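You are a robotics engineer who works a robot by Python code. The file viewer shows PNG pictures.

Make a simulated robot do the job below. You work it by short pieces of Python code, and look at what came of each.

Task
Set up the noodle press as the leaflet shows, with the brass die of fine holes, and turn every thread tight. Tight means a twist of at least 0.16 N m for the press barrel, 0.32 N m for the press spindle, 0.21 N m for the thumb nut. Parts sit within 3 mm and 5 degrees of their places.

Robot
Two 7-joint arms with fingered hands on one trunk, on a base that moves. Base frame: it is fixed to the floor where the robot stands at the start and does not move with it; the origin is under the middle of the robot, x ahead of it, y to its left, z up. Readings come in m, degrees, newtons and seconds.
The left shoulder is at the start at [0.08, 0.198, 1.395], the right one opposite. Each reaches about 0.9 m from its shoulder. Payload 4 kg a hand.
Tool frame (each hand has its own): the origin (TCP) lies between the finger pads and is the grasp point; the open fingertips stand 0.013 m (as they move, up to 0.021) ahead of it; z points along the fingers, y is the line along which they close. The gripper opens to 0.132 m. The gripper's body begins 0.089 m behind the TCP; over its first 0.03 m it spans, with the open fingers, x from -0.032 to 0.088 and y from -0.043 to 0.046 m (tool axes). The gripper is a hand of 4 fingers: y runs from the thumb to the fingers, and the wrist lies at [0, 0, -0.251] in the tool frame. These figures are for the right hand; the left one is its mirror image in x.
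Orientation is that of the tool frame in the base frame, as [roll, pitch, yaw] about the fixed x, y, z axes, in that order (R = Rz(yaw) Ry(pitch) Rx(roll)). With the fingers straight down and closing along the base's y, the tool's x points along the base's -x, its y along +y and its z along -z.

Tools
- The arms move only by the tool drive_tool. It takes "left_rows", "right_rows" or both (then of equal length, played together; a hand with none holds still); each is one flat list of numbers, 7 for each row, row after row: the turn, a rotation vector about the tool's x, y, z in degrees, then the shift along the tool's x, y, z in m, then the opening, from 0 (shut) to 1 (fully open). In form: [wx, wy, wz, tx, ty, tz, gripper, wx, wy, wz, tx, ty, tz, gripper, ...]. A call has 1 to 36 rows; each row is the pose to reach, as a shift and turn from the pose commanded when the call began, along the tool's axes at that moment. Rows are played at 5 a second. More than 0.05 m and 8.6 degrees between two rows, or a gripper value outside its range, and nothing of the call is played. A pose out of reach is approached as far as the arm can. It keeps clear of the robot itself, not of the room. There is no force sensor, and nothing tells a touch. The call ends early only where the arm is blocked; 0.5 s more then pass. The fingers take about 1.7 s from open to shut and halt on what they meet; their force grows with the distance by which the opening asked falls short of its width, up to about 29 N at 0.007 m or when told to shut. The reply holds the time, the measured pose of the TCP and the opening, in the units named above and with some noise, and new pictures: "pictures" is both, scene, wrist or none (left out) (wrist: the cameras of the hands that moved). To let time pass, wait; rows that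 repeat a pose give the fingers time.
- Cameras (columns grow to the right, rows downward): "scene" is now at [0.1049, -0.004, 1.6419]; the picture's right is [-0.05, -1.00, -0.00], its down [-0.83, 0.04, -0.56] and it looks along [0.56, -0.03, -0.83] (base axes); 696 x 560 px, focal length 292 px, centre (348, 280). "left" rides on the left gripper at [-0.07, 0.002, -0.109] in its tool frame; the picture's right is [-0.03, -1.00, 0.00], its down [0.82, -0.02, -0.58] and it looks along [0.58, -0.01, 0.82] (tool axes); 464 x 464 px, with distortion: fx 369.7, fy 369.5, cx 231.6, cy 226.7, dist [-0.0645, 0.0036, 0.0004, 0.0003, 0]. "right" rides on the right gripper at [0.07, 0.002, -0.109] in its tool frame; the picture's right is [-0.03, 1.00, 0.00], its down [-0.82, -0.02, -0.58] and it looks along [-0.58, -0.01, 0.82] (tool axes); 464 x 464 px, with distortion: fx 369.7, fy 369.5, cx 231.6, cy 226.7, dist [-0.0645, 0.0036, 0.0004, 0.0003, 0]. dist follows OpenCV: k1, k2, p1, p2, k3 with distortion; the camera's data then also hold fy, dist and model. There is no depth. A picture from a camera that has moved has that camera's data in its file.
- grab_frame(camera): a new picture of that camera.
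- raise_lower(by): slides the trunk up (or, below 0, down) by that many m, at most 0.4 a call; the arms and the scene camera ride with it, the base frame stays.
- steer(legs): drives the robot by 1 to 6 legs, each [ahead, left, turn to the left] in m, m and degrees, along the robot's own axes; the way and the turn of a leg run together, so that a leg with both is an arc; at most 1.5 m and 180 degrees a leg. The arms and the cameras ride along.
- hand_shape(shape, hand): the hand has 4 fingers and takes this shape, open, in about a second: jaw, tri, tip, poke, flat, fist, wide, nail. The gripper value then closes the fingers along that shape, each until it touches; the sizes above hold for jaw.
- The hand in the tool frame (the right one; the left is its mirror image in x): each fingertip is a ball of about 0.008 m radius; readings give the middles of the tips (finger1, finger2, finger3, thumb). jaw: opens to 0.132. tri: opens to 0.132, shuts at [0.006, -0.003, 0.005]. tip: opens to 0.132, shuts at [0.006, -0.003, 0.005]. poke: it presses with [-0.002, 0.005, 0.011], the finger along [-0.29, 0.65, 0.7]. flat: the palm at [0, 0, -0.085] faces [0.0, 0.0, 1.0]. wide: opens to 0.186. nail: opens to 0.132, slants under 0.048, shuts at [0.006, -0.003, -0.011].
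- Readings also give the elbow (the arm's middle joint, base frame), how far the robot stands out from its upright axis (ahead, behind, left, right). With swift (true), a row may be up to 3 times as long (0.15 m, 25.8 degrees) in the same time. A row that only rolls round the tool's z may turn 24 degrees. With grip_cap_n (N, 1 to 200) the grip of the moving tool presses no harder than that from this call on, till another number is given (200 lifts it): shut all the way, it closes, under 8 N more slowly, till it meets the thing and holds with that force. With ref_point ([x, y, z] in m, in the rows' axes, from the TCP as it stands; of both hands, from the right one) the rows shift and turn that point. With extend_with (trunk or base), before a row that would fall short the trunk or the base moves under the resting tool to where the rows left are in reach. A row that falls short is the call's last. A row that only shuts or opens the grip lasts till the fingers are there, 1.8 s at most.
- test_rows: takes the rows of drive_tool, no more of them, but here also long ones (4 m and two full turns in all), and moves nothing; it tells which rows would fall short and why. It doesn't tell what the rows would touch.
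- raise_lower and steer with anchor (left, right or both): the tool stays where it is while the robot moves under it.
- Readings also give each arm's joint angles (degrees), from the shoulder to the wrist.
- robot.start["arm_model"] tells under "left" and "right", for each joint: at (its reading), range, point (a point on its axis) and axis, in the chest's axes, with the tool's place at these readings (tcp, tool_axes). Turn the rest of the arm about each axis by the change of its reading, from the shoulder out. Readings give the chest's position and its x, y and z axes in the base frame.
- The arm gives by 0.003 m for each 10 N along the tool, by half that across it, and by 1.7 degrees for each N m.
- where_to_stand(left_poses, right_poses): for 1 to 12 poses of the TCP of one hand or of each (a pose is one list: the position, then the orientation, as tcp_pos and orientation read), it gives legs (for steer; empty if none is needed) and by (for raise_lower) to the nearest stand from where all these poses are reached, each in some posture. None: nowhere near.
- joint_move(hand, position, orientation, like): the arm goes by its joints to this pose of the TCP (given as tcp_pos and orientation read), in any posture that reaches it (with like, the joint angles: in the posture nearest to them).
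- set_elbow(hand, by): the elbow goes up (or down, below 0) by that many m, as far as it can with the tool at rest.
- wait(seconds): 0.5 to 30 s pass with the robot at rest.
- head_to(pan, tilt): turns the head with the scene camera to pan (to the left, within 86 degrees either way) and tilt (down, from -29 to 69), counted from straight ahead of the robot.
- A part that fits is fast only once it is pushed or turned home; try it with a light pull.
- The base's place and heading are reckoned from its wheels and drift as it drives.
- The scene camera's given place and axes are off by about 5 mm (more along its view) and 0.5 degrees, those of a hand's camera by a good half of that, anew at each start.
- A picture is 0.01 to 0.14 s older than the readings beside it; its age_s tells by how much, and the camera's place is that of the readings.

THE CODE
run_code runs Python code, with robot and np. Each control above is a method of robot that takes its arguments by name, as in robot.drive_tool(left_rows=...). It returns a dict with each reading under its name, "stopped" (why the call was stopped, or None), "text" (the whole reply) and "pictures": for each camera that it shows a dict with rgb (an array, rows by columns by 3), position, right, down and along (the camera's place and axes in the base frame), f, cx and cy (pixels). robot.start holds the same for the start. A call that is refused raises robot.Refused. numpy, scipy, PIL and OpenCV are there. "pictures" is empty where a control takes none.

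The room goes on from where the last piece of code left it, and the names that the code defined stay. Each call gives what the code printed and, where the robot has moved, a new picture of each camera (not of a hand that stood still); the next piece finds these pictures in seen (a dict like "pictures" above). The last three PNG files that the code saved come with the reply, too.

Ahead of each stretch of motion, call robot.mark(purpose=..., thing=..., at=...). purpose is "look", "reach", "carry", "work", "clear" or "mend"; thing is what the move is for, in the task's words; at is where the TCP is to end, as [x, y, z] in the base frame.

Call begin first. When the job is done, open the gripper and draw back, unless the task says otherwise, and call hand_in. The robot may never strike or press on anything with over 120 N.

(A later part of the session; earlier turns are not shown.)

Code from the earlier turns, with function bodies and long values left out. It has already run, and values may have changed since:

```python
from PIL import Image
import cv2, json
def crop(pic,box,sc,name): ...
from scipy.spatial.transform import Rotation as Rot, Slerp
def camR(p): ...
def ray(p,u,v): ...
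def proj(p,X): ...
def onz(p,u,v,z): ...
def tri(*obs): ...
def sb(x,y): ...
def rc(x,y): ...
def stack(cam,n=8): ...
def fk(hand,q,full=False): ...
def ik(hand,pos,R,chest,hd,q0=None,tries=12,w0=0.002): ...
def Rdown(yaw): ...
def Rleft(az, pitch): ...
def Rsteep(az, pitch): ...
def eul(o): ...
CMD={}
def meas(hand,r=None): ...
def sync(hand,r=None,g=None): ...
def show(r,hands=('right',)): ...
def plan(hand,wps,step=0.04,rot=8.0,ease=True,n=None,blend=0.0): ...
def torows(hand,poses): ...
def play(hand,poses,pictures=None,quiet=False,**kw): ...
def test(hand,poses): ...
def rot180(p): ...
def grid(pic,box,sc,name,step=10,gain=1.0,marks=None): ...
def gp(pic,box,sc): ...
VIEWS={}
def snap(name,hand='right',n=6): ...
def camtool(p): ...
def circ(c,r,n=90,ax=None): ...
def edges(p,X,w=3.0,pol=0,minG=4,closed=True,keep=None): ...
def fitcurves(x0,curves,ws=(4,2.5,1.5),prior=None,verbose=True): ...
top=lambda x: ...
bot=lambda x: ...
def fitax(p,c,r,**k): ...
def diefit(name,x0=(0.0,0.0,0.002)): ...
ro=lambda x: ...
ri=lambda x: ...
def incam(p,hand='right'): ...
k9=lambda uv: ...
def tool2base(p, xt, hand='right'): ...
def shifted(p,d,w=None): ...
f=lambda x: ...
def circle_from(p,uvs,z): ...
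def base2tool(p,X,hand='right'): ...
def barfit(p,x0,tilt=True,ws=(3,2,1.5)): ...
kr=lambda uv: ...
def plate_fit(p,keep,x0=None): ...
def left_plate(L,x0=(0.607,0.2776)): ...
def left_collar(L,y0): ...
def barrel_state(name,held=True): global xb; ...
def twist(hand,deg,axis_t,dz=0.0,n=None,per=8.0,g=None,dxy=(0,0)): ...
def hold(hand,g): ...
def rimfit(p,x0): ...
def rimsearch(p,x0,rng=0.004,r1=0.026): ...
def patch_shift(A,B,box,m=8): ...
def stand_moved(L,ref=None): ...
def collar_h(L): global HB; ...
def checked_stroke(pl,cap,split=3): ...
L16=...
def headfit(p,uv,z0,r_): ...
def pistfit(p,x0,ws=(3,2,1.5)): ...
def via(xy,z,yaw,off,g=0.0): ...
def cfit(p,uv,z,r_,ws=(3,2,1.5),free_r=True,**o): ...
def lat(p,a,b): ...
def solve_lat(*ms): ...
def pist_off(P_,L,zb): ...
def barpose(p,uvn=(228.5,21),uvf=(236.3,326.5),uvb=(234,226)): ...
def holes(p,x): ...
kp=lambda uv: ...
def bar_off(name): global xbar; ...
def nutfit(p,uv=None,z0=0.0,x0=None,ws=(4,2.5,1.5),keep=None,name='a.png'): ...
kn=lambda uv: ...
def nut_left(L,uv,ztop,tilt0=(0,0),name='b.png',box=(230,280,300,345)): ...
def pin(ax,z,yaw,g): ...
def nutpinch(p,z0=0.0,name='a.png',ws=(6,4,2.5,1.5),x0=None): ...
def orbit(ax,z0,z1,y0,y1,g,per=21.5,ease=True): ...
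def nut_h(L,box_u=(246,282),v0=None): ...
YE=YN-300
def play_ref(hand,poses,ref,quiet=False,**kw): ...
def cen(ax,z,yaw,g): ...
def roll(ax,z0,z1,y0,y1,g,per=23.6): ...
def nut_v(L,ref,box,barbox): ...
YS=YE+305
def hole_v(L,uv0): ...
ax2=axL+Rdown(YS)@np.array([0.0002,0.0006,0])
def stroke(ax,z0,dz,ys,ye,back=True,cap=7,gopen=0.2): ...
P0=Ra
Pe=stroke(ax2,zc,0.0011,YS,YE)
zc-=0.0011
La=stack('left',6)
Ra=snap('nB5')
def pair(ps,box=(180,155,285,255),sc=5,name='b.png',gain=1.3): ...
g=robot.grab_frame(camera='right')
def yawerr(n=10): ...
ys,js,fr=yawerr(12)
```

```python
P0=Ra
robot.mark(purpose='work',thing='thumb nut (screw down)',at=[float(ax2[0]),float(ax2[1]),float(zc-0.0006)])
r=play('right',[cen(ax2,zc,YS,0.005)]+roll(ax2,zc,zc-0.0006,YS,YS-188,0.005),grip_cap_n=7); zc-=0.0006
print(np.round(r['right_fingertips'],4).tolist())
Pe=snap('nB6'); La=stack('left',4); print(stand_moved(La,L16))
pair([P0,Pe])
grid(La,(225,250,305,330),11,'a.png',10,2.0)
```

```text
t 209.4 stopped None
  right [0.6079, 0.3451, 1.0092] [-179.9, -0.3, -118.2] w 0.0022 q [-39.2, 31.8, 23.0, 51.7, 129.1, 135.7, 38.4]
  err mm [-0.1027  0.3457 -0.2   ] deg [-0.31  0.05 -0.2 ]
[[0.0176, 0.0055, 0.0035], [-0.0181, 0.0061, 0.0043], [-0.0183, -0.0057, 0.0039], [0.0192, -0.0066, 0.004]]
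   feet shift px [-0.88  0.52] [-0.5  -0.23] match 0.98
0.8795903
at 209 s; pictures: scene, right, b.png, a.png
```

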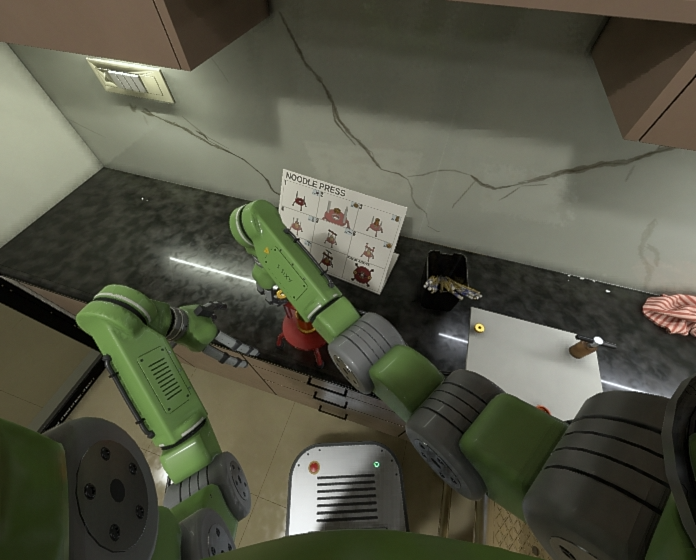

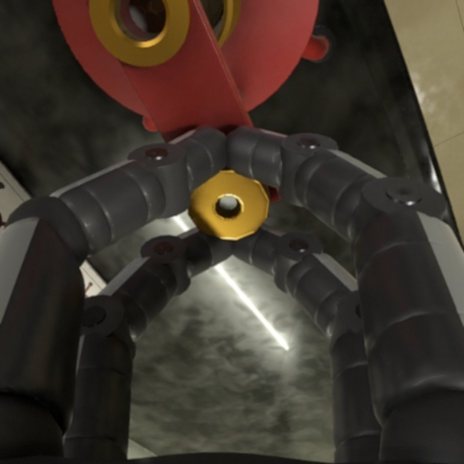

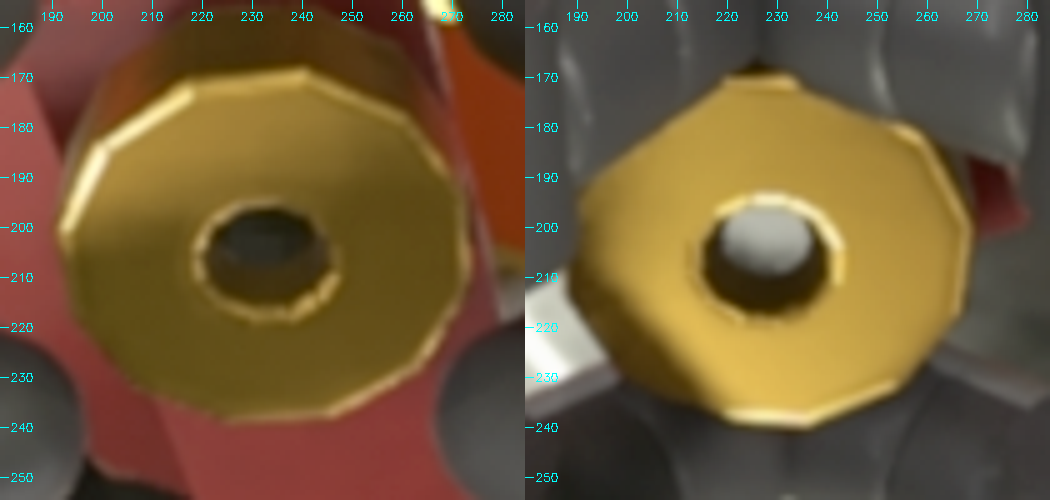

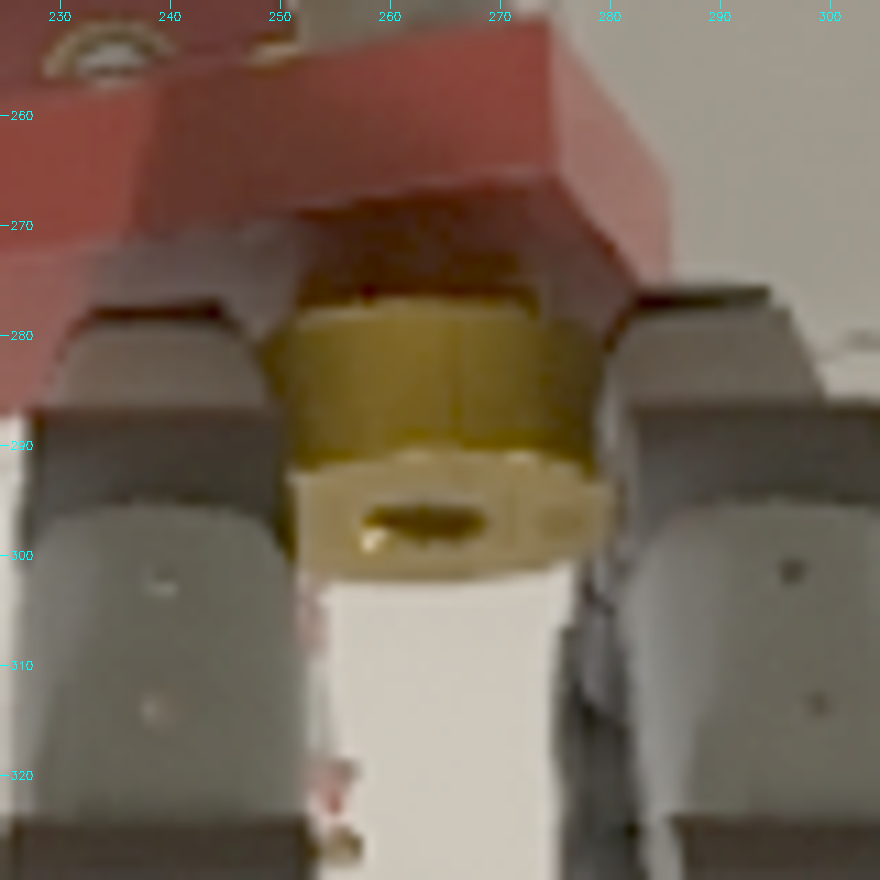

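```python
from scipy.ndimage import map_coordinates, gaussian_filter
from scipy.optimize import minimize
def phase(p,zt=0.001,c0=None,arcs=None,save=None):
    q=incam(p); a=p['rgb'].astype(float)
    b=gaussian_filter((a[...,0]+a[...,1])/2-a[...,2],0.5)/ (gaussian_filter(a[...,0],0.5)+15)   # brassiness
    gold=gaussian_filter((a[...,1]-a[...,2])/(a[...,0]+12),0.5)
    lum=gaussian_filter(a.sum(2),0.5)
    th=np.radians(np.arange(0,360,1.5)); rr=np.arange(0.010,0.0165,0.00005)
    c=np.array(c0 if c0 is not None else [0,0.0])
    X=np.stack([c[0]+np.outer(np.cos(th),rr),c[1]+np.outer(np.sin(th),rr),np.full((len(th),len(rr)),zt)],-1)
    uv=proj(q,X.reshape(-1,3)); G=map_coordinates(gold,[uv[:,1],uv[:,0]],order=1).reshape(len(th),-1); Lm=map_coordinates(lum,[uv[:,1],uv[:,0]],order=1).reshape(len(th),-1)
    return th,rr,G,Lm
def rect(p,zt=0.001,half=0.02,n=480):
    q=incam(p); s=np.linspace(half,-half,n); Y,Xx=np.meshgrid(-s,s)
    uv=proj(q,np.c_[Xx.ravel(),Y.ravel(),np.full(n*n,zt)]).astype(np.float32)
    return cv2.remap(p['rgb'],uv[:,0].reshape(n,n),uv[:,1].reshape(n,n),cv2.INTER_CUBIC)
def phase2(p,zt=0.001):
    im=rect(p,zt).astype(float); n=im.shape[0]; mm=n/40
    lum=gaussian_filter(im.sum(2),2.0); gold=gaussian_filter((im[...,1]-im[...,2])/(im[...,0]+12),2.0)
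    m=(gold>0.25).astype(np.uint8)
    yy,xx=np.mgrid[:n,:n]; rr=np.hypot(xx-n/2,yy-n/2)/mm
    acc=0
    for ch,wt in ((gold/0.4,1.0),(lum/np.percentile(lum[m>0],60),1.0)):
        gy,gx=np.gradient(ch); mag=np.hypot(gx,gy); an=np.arctan2(gy,gx)
        # gradient must be roughly radial and lie on the rim
        rad=np.abs(np.cos(an-np.arctan2(yy-n/2,xx-n/2)))>0.9
        near=cv2.dilate(m,np.ones((7,7),np.uint8))>0
        w=mag**2*rad*near*(rr>11.8)*(rr<15.2)
        acc=acc+wt*np.sum(w*np.exp(12j*an))/w.sum()
    return np.degrees(np.angle(acc))/12,abs(acc)/2
ims=[]
for nm in ['nB3','nB4','nB5','nB6']:
    print(nm,np.round(phase2(VIEWS[nm]),2)); ims.append(rect(VIEWS[nm],n=400))
Image.fromarray(np.hstack(ims)).save('b.png')
```

```text
nB3 [3.38 0.59]
nB4 [12.19  0.56]
nB5 [-3.8   0.54]
nB6 [3.59 0.32]
at 209 s; pictures: b.png
```

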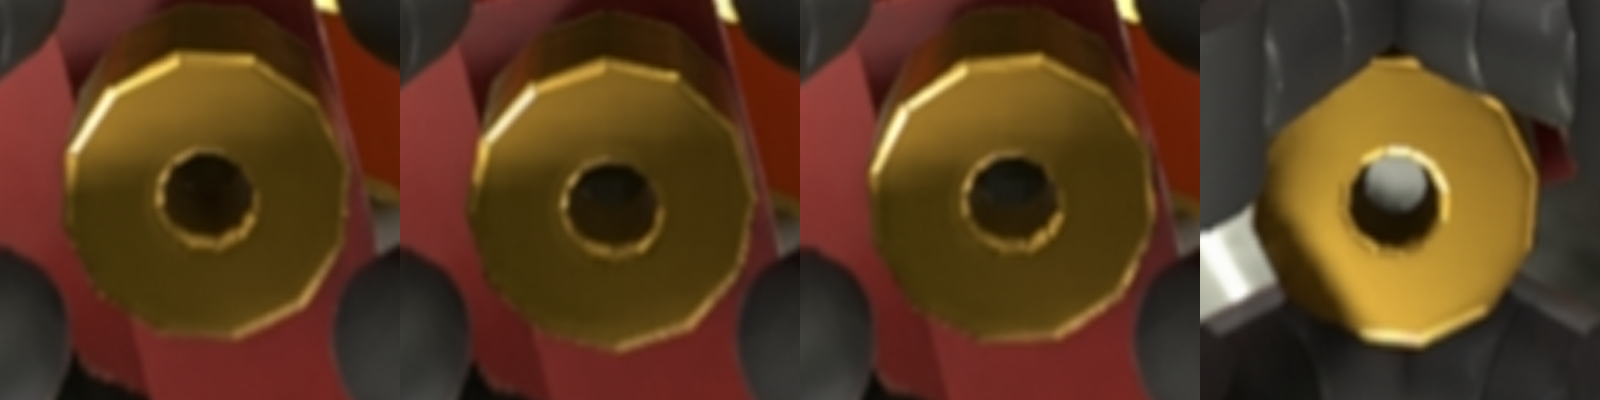

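```python
def phase3(p,zt=0.001):
    im=rect(p,zt).astype(float); n=im.shape[0]; mm=n/40
    lum=gaussian_filter(im.sum(2),2.0); gold=gaussian_filter((im[...,1]-im[...,2])/(im[...,0]+12),2.0)
    m=(gold>0.25).astype(np.uint8); yy,xx=np.mgrid[:n,:n]; rr=np.hypot(xx-n/2,yy-n/2)/mm; th=np.degrees(np.arctan2(yy-n/2,xx-n/2))
    free=((th>-38)&(th<25))|((th>76)&(th<104))|(th>155)
    acc=0
    for ch in (gold/0.4,lum/np.percentile(lum[m>0],60)):
        gy,gx=np.gradient(ch); mag=np.hypot(gx,gy); an=np.arctan2(gy,gx)
        rad=np.abs(np.cos(an-np.radians(th)))>0.9; near=cv2.dilate(m,np.ones((7,7),np.uint8))>0
        w=mag**2*rad*near*(rr>11.8)*(rr<15.2)*free
        acc=acc+np.sum(w*np.exp(12j*an))/w.sum()
    return np.degrees(np.angle(acc))/12,abs(acc)/2
wrap30=lambda a:(a+15)%30-15
yaw=YS-188; ph0=phase3(VIEWS['nB6'])[0]; print('start',ph0); ims=[rect(VIEWS['nB6'],n=400)]
for k,d in enumerate([40,40,37]):
    r=play('right',roll(ax2,zc,zc-0.00012,yaw,yaw-d,0.005),quiet=True); yaw-=d; zc-=0.00012
    p,R=meas('right',r); e1=Rot.from_matrix(R@CMD['right'][1].T).as_rotvec(degrees=True)[2]
    Pe=snap('nB7_%d'%k,n=4); La=stack('left',3); sm=stand_moved(La,L16); ph,q=phase3(Pe); ims.append(rect(Pe,n=400))
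    print('yaw',yaw,'err %.2f'%e1,'phase %.1f q %.2f'%(ph,q),np.round(r['right_fingertips'],4).tolist())
    if abs(wrap30(ph-ph0))>5 or sm>1.6 or e1>0.45: break
Image.fromarray(np.hstack(ims)).save('b.png')
```

```text
start 5.144989657868556
   feet shift px [-0.81  0.5 ] [-0.14  0.92] match 0.98
yaw 202 err 0.00 phase 4.2 q 0.12 [[0.0176, 0.0055, 0.0035], [-0.0188, 0.0053, 0.0042], [-0.0179, -0.0052, 0.0048], [0.0192, -0.0066, 0.004]]
   feet shift px [-0.43 -0.2 ] [-0.07  0.05] match 0.97
yaw 162 err 0.00 phase 0.8 q 0.36 [[0.0177, 0.0054, 0.0041], [-0.0188, 0.0053, 0.0042], [-0.0181, -0.0064, 0.0035], [0.0194, -0.0062, 0.0034]]
   feet shift px [-0.84  0.57] [-0.14  0.83] match 0.98
yaw 125 err 0.10 phase -14.6 q 0.29 [[0.0175, 0.0015, 0.0031], [-0.0188, 0.0053, 0.0042], [-0.0179, -0.0005, 0.0027], [0.0183, -0.0061, 0.0045]]
at 212 s; pictures: scene, right, b.png
```

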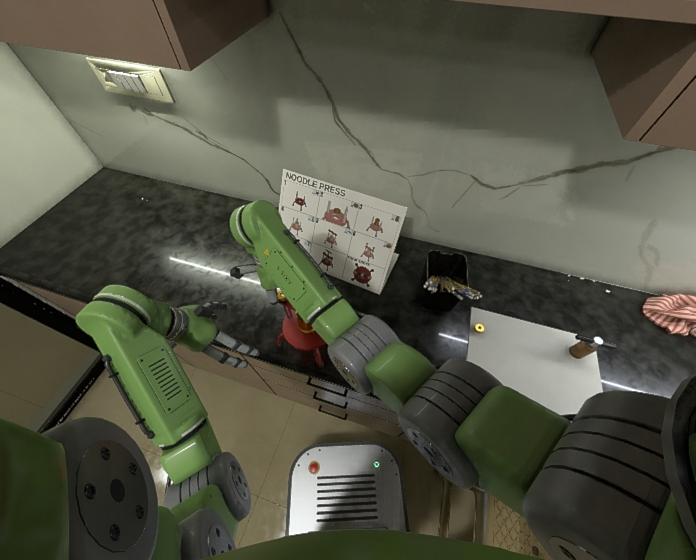

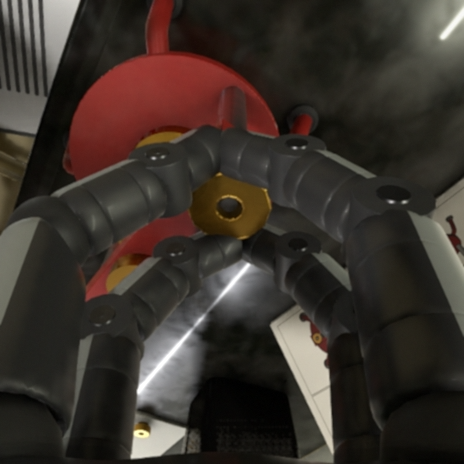

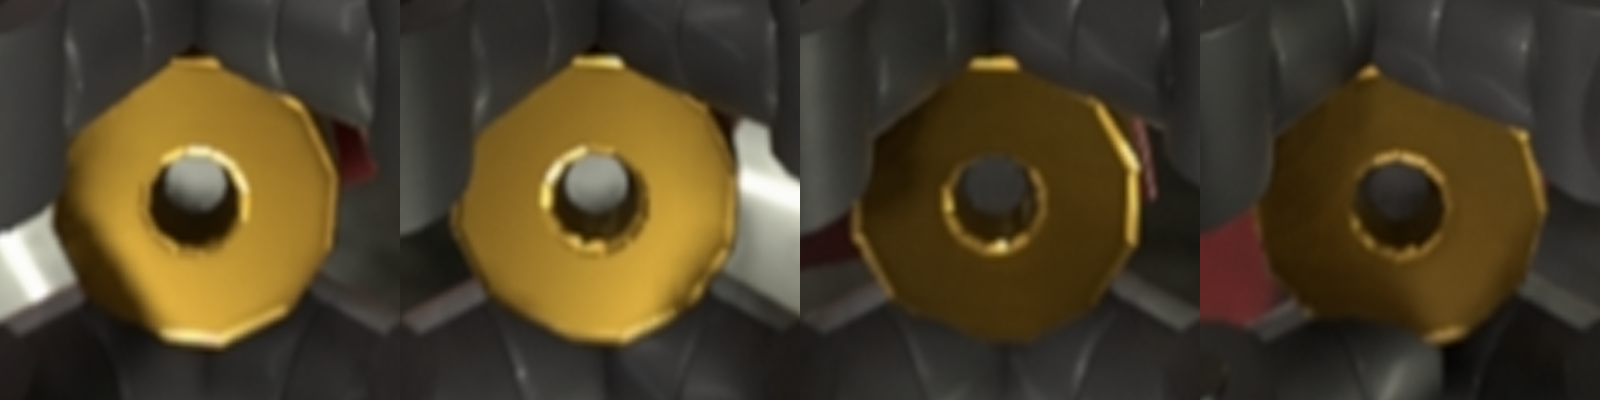

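```python
def spring(A,B,mask=None,zpl=0.816,name=None):
    """turn of the hand about the vertical from picture A to B (deg, + = anticlockwise), from the counter's pattern"""
    a=cv2.cvtColor(A['rgb'],cv2.COLOR_RGB2GRAY).astype(np.float32); b=cv2.cvtColor(B['rgb'],cv2.COLOR_RGB2GRAY).astype(np.float32)
    def nm(x):
        x=np.log(x+8); x=gaussian_filter(x,0.8)-gaussian_filter(x,6); return np.clip(128+x*600,0,255).astype(np.uint8)
    an,bn=nm(a),nm(b)
    U,V=np.meshgrid(np.arange(14,452,9),np.arange(14,452,9)); pts=np.c_[U.ravel(),V.ravel()].astype(np.float32)
    X=np.array([onz(A,u,v,zpl) for u,v in pts])
    ok=np.ones(len(pts),bool)
    if mask is not None: ok&=mask(pts,X)
    red=gaussian_filter((A['rgb'][...,0].astype(float)-A['rgb'][...,1])/(A['rgb'][...,0]+10.),2); bad=cv2.dilate(((red>0.2)|(a>150)).astype(np.uint8),np.ones((23,23),np.uint8))
    ok&=bad[pts[:,1].astype(int),pts[:,0].astype(int)]==0
    pts,X=pts[ok],X[ok]
    q,st,er=cv2.calcOpticalFlowPyrLK(an,bn,pts,None,winSize=(21,21),maxLevel=2); q2,st2,_=cv2.calcOpticalFlowPyrLK(bn,an,q,None,winSize=(21,21),maxLevel=2)
    ok=(st.ravel()==1)&(np.linalg.norm(q2-pts,axis=1)<0.25); pts,q,X=pts[ok],q[ok],X[ok]
    from scipy.optimize import least_squares
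    def cam(x):
        Q=Rot.from_rotvec(x[:3],degrees=True).as_matrix(); c=dict(A); c['position']=np.array(A['position'])+x[3:]*0.001
        for k in ('right','down','along'): c[k]=Q@np.array(A[k])
        return c
    f=lambda x:np.r_[(proj(cam(x),X)-q).ravel(),x[:2]*0.5,x[3:]*0.1]
    s=least_squares(f,np.zeros(6),loss='cauchy',f_scale=0.15); res=np.linalg.norm(s.fun[:-5].reshape(-1,2),axis=1)
    if name:
        im=np.ascontiguousarray(cv2.resize(A['rgb'],None,fx=2,fy=2))
        for p0,p1,e in zip(pts,q,res): cv2.line(im,tuple((p0*2).astype(int)),tuple(((p0+(p1-p0)*5)*2).astype(int)),(0,255,0) if e<0.3 else (255,0,0),1)
        Image.fromarray(im).save(name)
    print('  spring rot',s.x[:3].round(3),'shift',s.x[3:].round(2),'n',len(pts),'inl',int((res<0.3).sum()))
    return s.x[2]
def cmask(pts,X):
    u,v=pts.T
    fing=(v>105+np.abs(u-232)*0.22)&~((np.abs(u-232)<70)&(v>300)&(v<440))
    return ~fing&(X[:,0]>0.53)&(X[:,0]<0.83)
A=snap('nB7a',n=10)
robot.mark(purpose='work',thing='thumb nut (let go to regrip for tightening)',at=[float(ax2[0]),float(ax2[1]),float(zc)])
r=play('right',hold('right',0.3))
B=snap('nB7b',n=10)
s=spring(A,B,cmask,name='a.png'); print('torque ~',-s/1.7, phase2(B))
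La=stack('left',4); print(stand_moved(La,L16))
```

```text
t 213.1 stopped None
  right [0.6082, 0.3435, 1.0082] [-179.5, 0.0, 125.2] w 0.0416 q [-39.0, 37.5, 9.1, 62.3, 126.0, 140.3, 151.7]
  err mm [ 0.1973 -1.2543 -0.84  ] deg [-0.29  0.41  0.2 ]
  spring rot [ 0.069  0.219 -0.096] shift [ 0.18 -0.05  1.7 ] n 289 inl 240
torque ~ 0.05642225164946899 (np.float64(14.52090238306498), np.float64(0.46348603848150427))
   feet shift px [-0.9   0.85] [-0.32  0.48] match 0.97
0.90131223
at 213 s; pictures: scene, right, a.png
```

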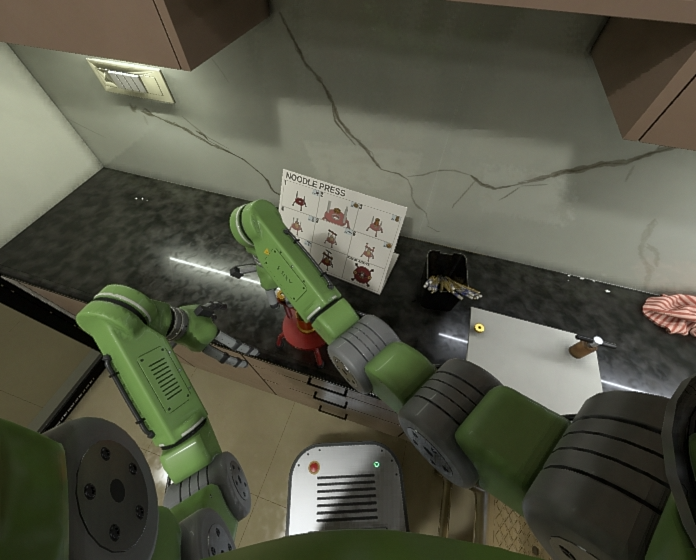

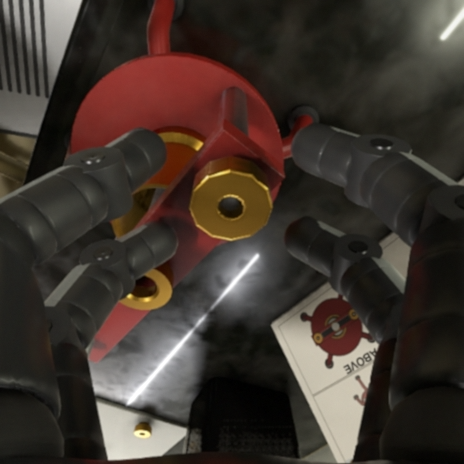

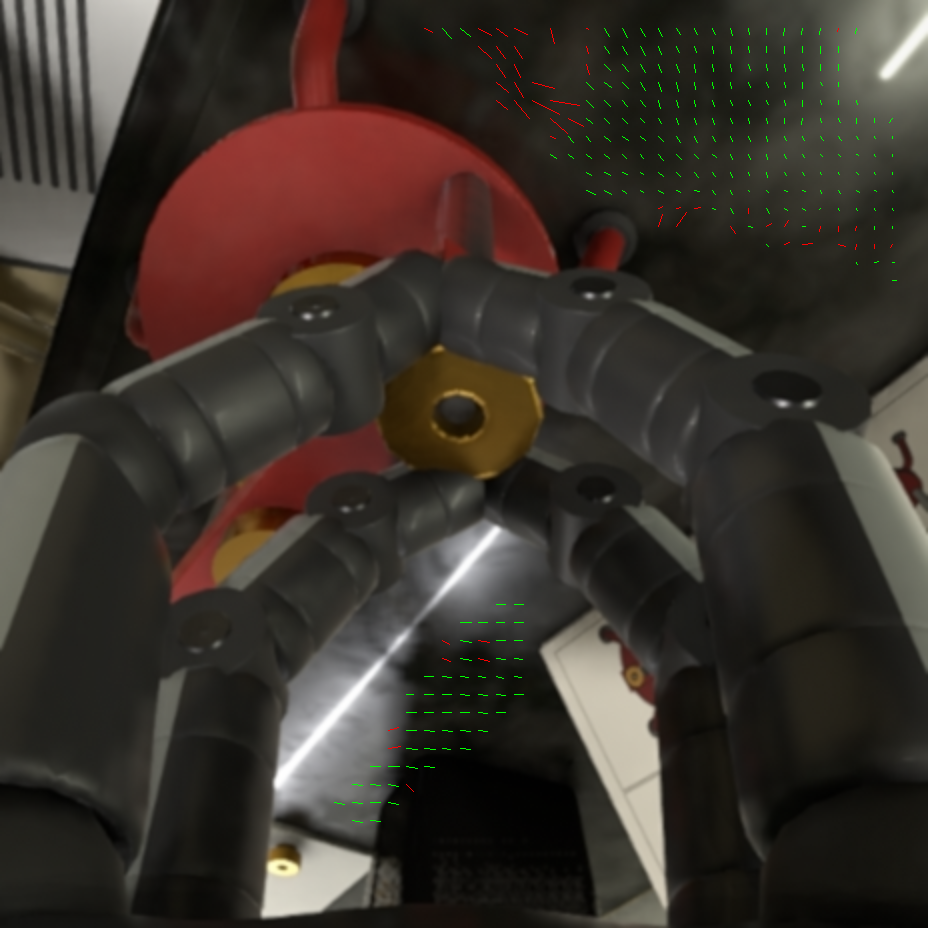

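```python
def holepos(p,zt=0.001,c0=(0,0)):
    q=incam(p)
    x=fitcurves([c0[0],c0[1]],[(q,lambda x:circ(np.array([x[0],x[1],zt+0.0003]),0.0139,72),dict())],ws=(4,2.5,1.5),verbose=False)
    return x
print('nut in tool frame',np.round(holepos(B)*1000,2))
zp=1.0092; Y1=170.5
n=6; ps=[]
for i in range(1,n+1):
    t=i/n; yw=125+(Y1-125)*t; R=Rdown(yw); ps.append((np.r_[ax2[:2],zc+(zp-zc)*t]-R@np.array([0.018*min(1,t*1.2),0,0]),R,0.28))
robot.mark(purpose='reach',thing='thumb nut (pinch for tightening)',at=[float(v) for v in ps[-1][0]])
r=play('right',ps)
C=snap('nB8',n=8); x=holepos(C,c0=(0.018,0)); print(np.round(x*1000,2),np.round(r['right_fingertips'],4).tolist())
grid(C,(120,70,340,260),4,'b.png',10,1.3,proj(incam(C),circ(np.array([x[0],x[1],0.0013]),0.0139,36)))
La=stack('left',4); grid(La,(205,240,325,340),8,'a.png',10,2.0)
```

```text
nut in tool frame [-0.49 -0.05]
t 214.8 stopped None
  right [0.6263, 0.3394, 1.0085] [-179.7, -0.1, 170.8] w 0.0356 q [-37.3, 37.1, 12.9, 57.3, 128.2, 137.1, 106.6]
  err mm [ 0.5442 -2.3835 -0.7   ] deg [-0.28  0.15  0.3 ]
[17.75  0.49] [[0.0182, 0.0259, 0.0053], [-0.0188, 0.026, 0.0053], [-0.0185, -0.0255, 0.0054], [0.0192, -0.0261, 0.0063]]
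at 215 s; pictures: scene, right, b.png, a.png
```

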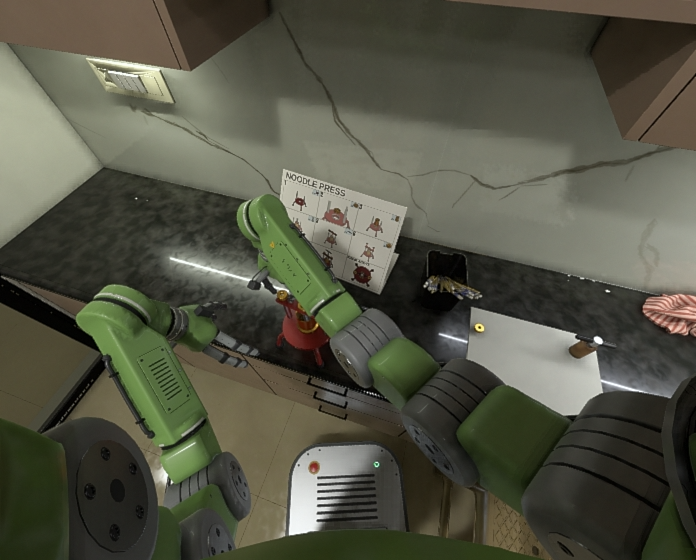

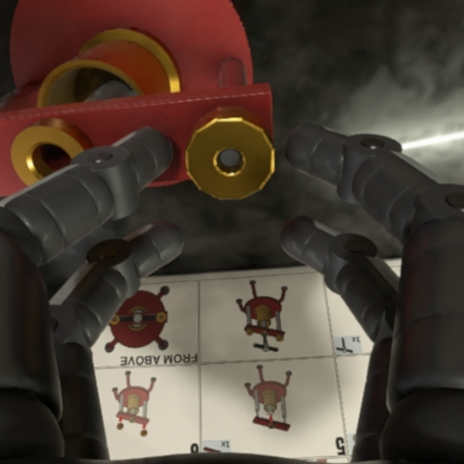

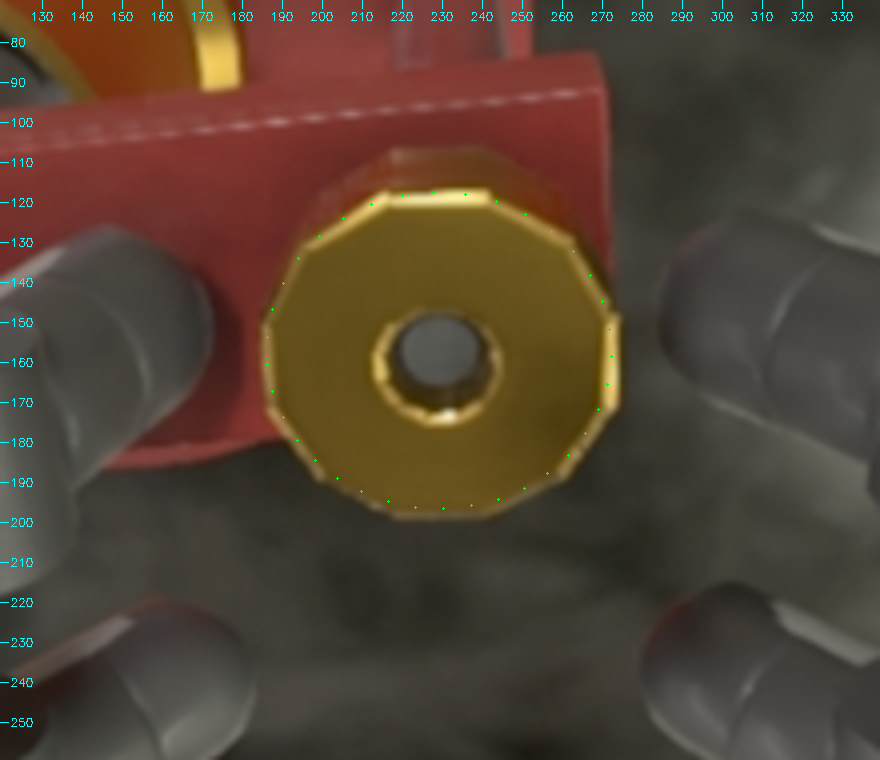

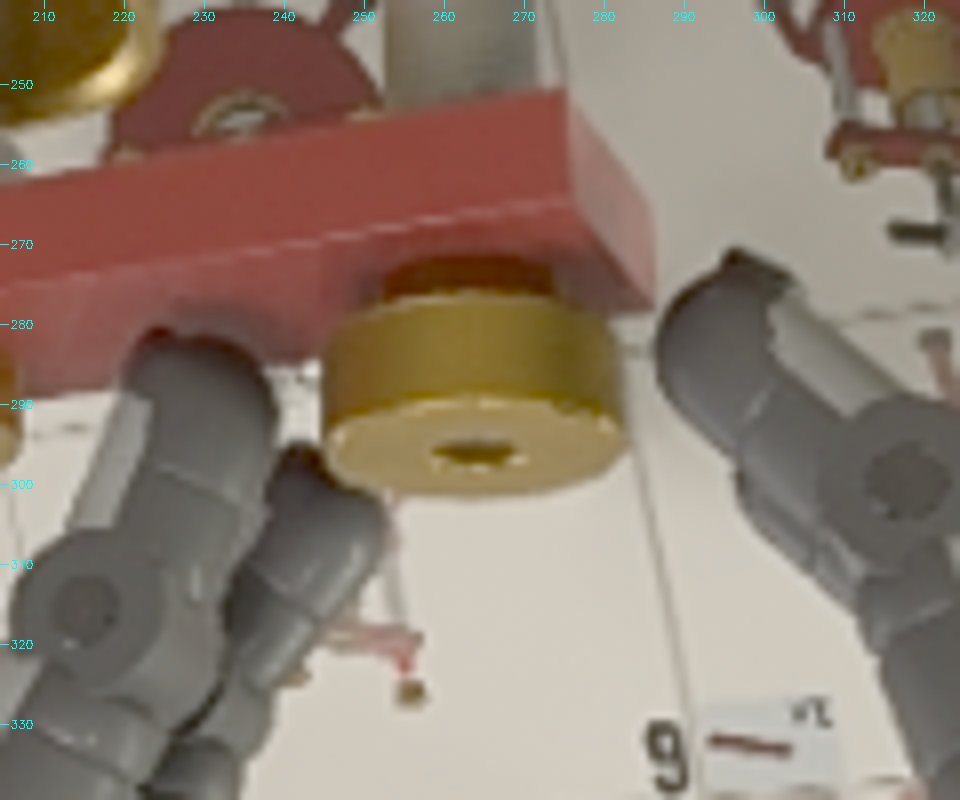

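```python
def rectc(p,c=(0.018,0),zt=0.001,half=0.02,n=480):
    q=incam(p); s=np.linspace(half,-half,n); Y,Xx=np.meshgrid(-s,s)
    uv=proj(q,np.c_[Xx.ravel()+c[0],Y.ravel()+c[1],np.full(n*n,zt)]).astype(np.float32)
    return cv2.remap(p['rgb'],uv[:,0].reshape(n,n),uv[:,1].reshape(n,n),cv2.INTER_CUBIC)
def phasep(p,c=(0.018,0),zt=0.001):
    im=rectc(p,c,zt).astype(float); n=im.shape[0]; mm=n/40
    lum=gaussian_filter(im.sum(2),2.0); gold=gaussian_filter((im[...,1]-im[...,2])/(im[...,0]+12),2.0)
    m=(gold>0.25).astype(np.uint8); yy,xx=np.mgrid[:n,:n]; rr=np.hypot(xx-n/2,yy-n/2)/mm; th=np.degrees(np.arctan2(yy-n/2,xx-n/2))
    free=(np.abs(th)>35)&(np.abs(th)<145); acc=0
    for ch in (gold/0.4,lum/np.percentile(lum[m>0],60)):
        gy,gx=np.gradient(ch); mag=np.hypot(gx,gy); an=np.arctan2(gy,gx)
        rad=np.abs(np.cos(an-np.radians(th)))>0.9; near=cv2.dilate(m,np.ones((7,7),np.uint8))>0
        w=mag**2*rad*near*(rr>11.8)*(rr<15.2)*free
        acc=acc+np.sum(w*np.exp(12j*an))/w.sum()
    return np.degrees(np.angle(acc))/12,abs(acc)/2
print('open',phasep(C))
robot.mark(purpose='work',thing='thumb nut (tighten)',at=[float(v) for v in pin(ax2,zp,Y1-34,0)[0]])
yaw=Y1; ims=[rectc(C,n=380)]; lag=0; php=phasep(C)[0]
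ps=[pin(ax2,zp,yaw,0.0)]*4
for k in range(2):
    ps=ps+orbit(ax2,zp,zp,yaw,yaw-12,0.0,per=8.45,ease=False); yaw-=12
    r=play('right',ps,grip_cap_n=29,quiet=True); ps=[]
    p,R=meas('right',r); e1=Rot.from_matrix(R@CMD['right'][1].T).as_rotvec(degrees=True)[2]
    Pe=snap('nB9_%d'%k,n=8); La=stack('left',3); sm=stand_moved(La,L16); ph,q=phasep(Pe); ims.append(rectc(Pe,n=380)); lag+=wrap30(php-ph-4)+4; php=ph
    print('yaw',yaw,'err %.2f'%e1,'j7',r['right_joint angles'][6],'phase %.1f q %.2f lag %.1f'%(ph,q,lag),np.round(r['right_fingertips'],4).tolist())
    if sm>1.8 or e1>0.6: break
Image.fromarray(np.hstack(ims)).save('b.png')
```

```text
open (np.float64(-0.45101499354637875), np.float64(0.49348691306540904))
   feet shift px [-1.03  0.75] [-0.81 -0.35] match 0.97
yaw 158.5 err 0.20 j7 118.0 phase -12.6 q 0.46 lag 12.1 [[0.019, 0.0192, 0.0034], [-0.0181, 0.0043, 0.0037], [-0.0178, -0.0054, 0.0042], [0.0171, -0.0169, 0.0053]]
   feet shift px [-0.84  0.72] [-0.21  0.56] match 0.98
yaw 146.5 err 0.60 j7 128.3 phase 14.4 q 0.49 lag 15.2 [[0.0187, 0.0186, 0.0047], [-0.0181, 0.0043, 0.0037], [-0.0178, -0.0054, 0.0042], [0.0171, -0.0169, 0.0053]]
at 219 s; pictures: scene, right, b.png
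```

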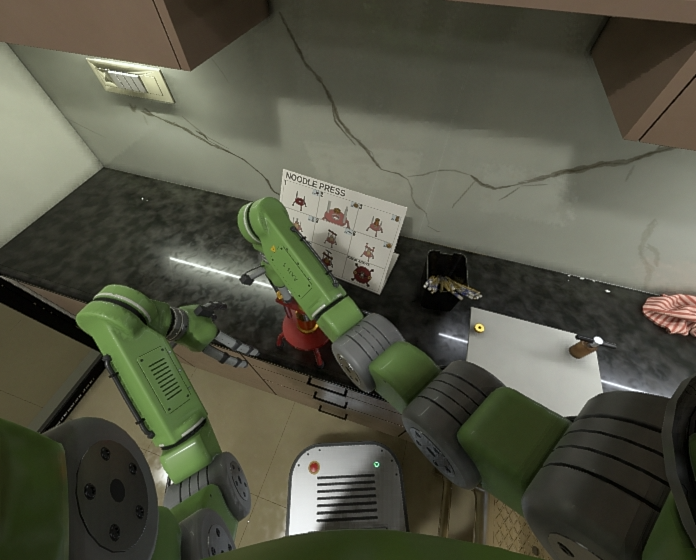

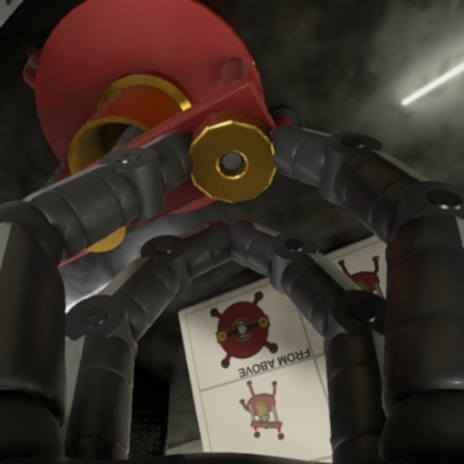

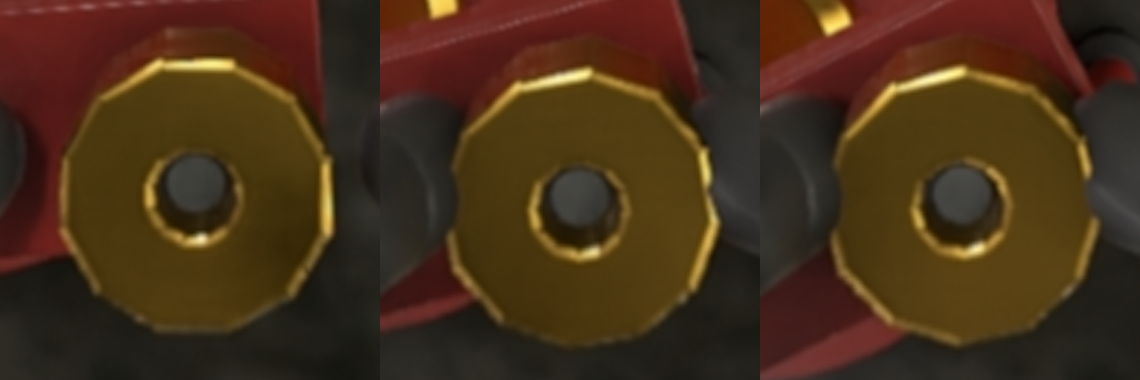

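```python
ims=[rectc(Pe,n=380)]
for k in range(2,5):
    ps=orbit(ax2,zp,zp,yaw,yaw-8.4,0.0,per=8.45,ease=False); yaw-=8.4
    r=play('right',ps,quiet=True)
    p,R=meas('right',r); e1=Rot.from_matrix(R@CMD['right'][1].T).as_rotvec(degrees=True)[2]
    Pe=snap('nB9_%d'%k,n=8); La=stack('left',3); sm=stand_moved(La,L16); ph,q=phasep(Pe); ims.append(rectc(Pe,n=380)); dl=wrap30(php-ph-4)+4; lag+=dl; php=ph
    print('yaw',yaw,'err %.2f'%e1,'j7',r['right_joint angles'][6],'phase %.1f q %.2f lag %.1f'%(ph,q,lag),np.round(r['right_fingertips'],4).tolist())
    if sm>1.8 or e1>0.85 or dl>7: break
Image.fromarray(np.hstack(ims)).save('b.png')
```

```text
feet shift px [-1.03  0.73] [-0.22  0.74] match 0.98
yaw 138.1 err 0.70 j7 135.7 phase 12.1 q 0.53 lag 17.5 [[0.0187, 0.0186, 0.0047], [-0.0181, 0.0043, 0.0037], [-0.0178, -0.0054, 0.0042], [0.0171, -0.0169, 0.0053]]
   feet shift px [-0.82  1.03] [-0.21  0.22] match 0.96
yaw 129.7 err 0.80 j7 143.4 phase 9.2 q 0.53 lag 20.3 [[0.0187, 0.0186, 0.0047], [-0.0181, 0.0043, 0.0037], [-0.0178, -0.0054, 0.0042], [0.0171, -0.0169, 0.0053]]
   feet shift px [-0.85  0.99] [-0.23  0.33] match 0.97
yaw 121.29999999999998 err 0.90 j7 151.1 phase 6.1 q 0.57 lag 23.4 [[0.0187, 0.0186, 0.0047], [-0.0181, 0.0043, 0.0037], [-0.0178, -0.0054, 0.0042], [0.0171, -0.0169, 0.0053]]
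at 221 s; pictures: scene, right, b.png
```

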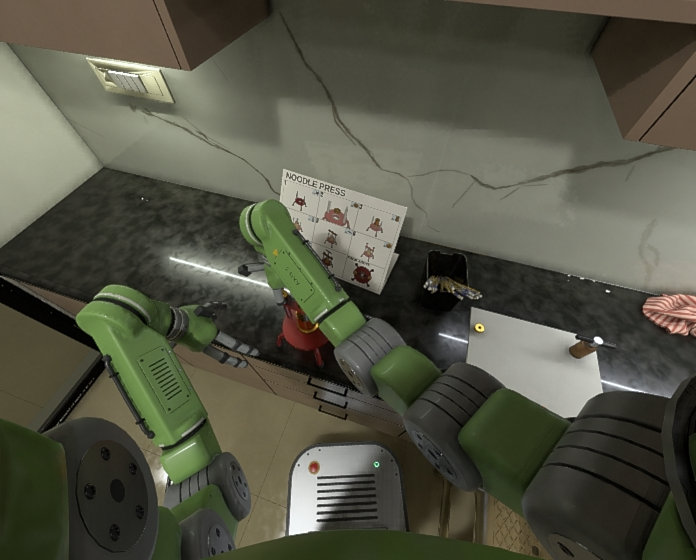

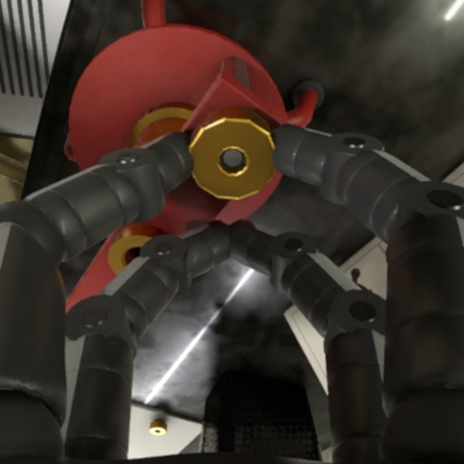

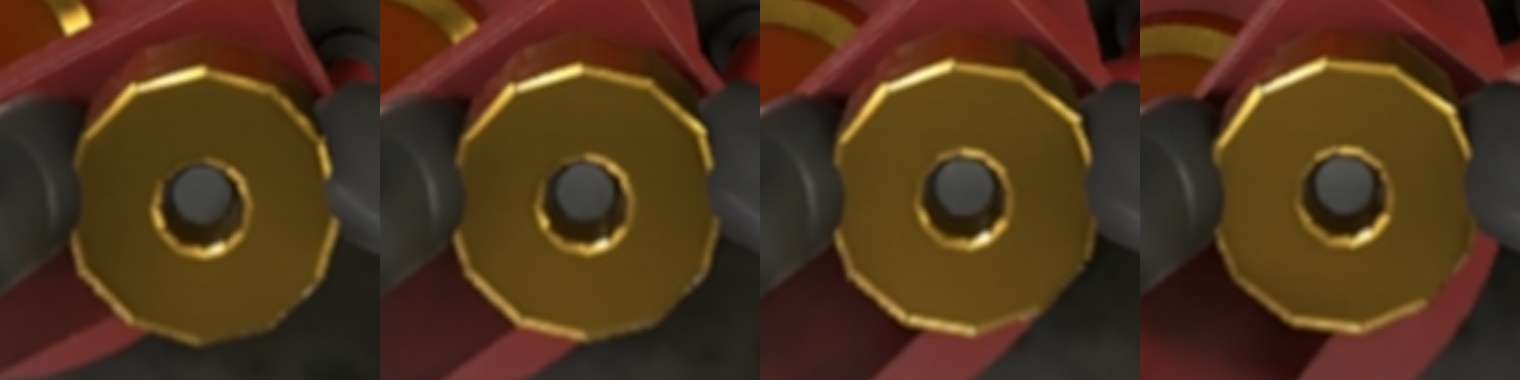

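```python
ps=orbit(ax2,zp,zp,yaw,yaw-8.4,0.0,per=8.45,ease=False); yaw-=8.4
r=play('right',ps)
A=snap('nB9_5',n=10); La=stack('left',3); sm=stand_moved(La,L16); ph,q=phasep(A); print('phase',ph,'lag',wrap30(php-ph))
robot.mark(purpose='clear',thing='thumb nut',at=[float(v) for v in CMD['right'][0]])
r=play('right',hold('right',0.3))
B=snap('nB10',n=10); print('phase after',phasep(B))
s=spring(A,B,cmask,name='a.png'); print('torque ~',-s/1.7)
La=stack('left',4); print(stand_moved(La,L16))
```

```text
t 221.6 stopped None
  right [0.615, 0.3276, 1.0084] [-179.7, 0.1, 113.9] w 0.0134 q [-37.6, 34.7, 10.0, 66.0, 123.4, 143.6, 158.8]
  err mm [-0.0069 -0.573  -0.8   ] deg [-0.21  0.24  1.  ]
   feet shift px [-0.85  1.04] [-0.25  0.24] match 0.97
phase 2.980857002533652 lag 3.131965391449178
t 223.3 stopped None
  right [0.6147, 0.3267, 1.0098] [-179.8, -0.1, 113.1] w 0.0403 q [-37.5, 34.8, 10.0, 66.0, 123.2, 144.0, 159.5]
  err mm [-0.3069 -1.473   0.6   ] deg [0.01 0.22 0.2 ]
phase after (np.float64(1.2357546494549836), np.float64(0.6142348518684889))
  spring rot [ 0.034  0.05  -1.05 ] shift [1.4  0.49 1.81] n 274 inl 208
torque ~ 0.6177899951170498
   feet shift px [-0.86  1.1 ] [-0.26  0.25] match 0.97
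1.1037793
at 223 s; pictures: scene, right, a.png
```

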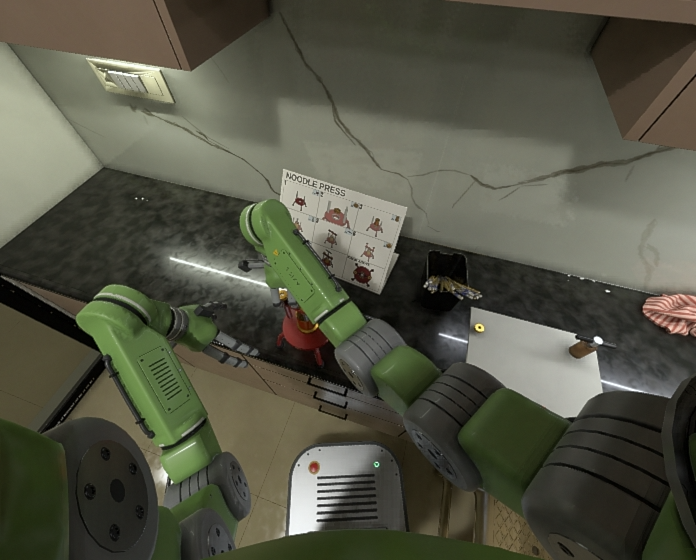

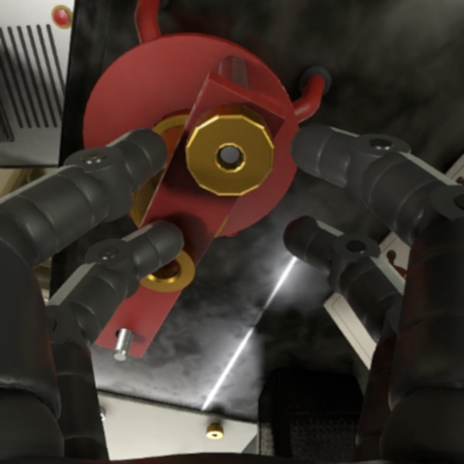

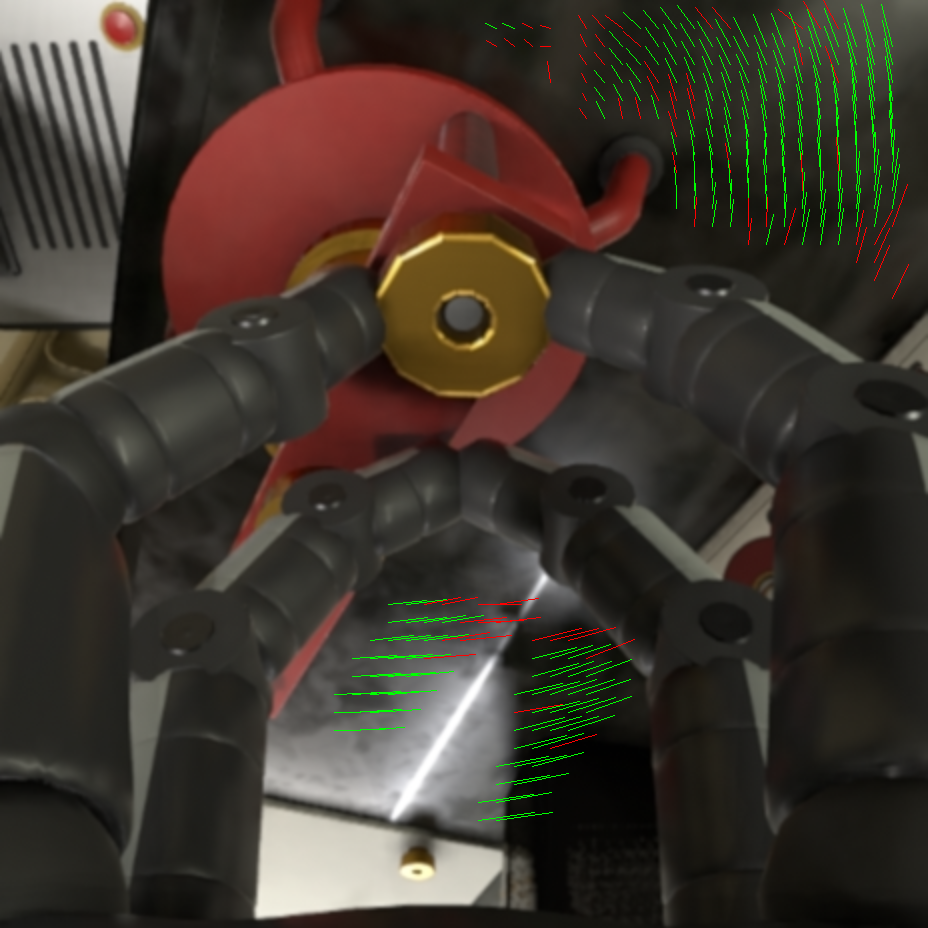

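```python
print('nut A from right cam',onz(B,215.5,433.5,0.835))
grid(B,(185,405,245,460),12,'a.png',10,1.0)
Sa=stack('scene',6); grid(Sa,(410,235,520,350),8,'b.png',10,1.4)
NA=np.array([0.786,-0.203]); YA=240
RA=Rdown(YA); tA=np.r_[NA,0.834]+RA@np.array([0.018,0,0]); print(tA)
p0=CMD['right'][0]
path=plan('right',[(p0+[0.002,-0.003,0.03],Rdown(118),0.3),((0.652,0.13,1.045),Rdown(160),0.3),((0.668,-0.06,0.99),Rdown(200),0.3),((0.69,-0.215,0.915),Rdown(232),0.32),(tA+[-0.012,-0.012,0.03],RA,0.33)],step=0.042)
print(len(path)); test('right',path+[(tA,RA,0.33)])
```

```text
nut A from right cam [ 0.7893 -0.1832  0.835 ]
[ 0.777  -0.2186  0.834 ]
19
20 every row is in reach
right fingertips at the last pose, as now bent (base frame): [[0.745, -0.221, 0.829], [0.763, -0.19, 0.829], [0.81, -0.217, 0.829], [0.793, -0.25, 0.829]]
at 223 s; pictures: scene, a.png, b.png
```

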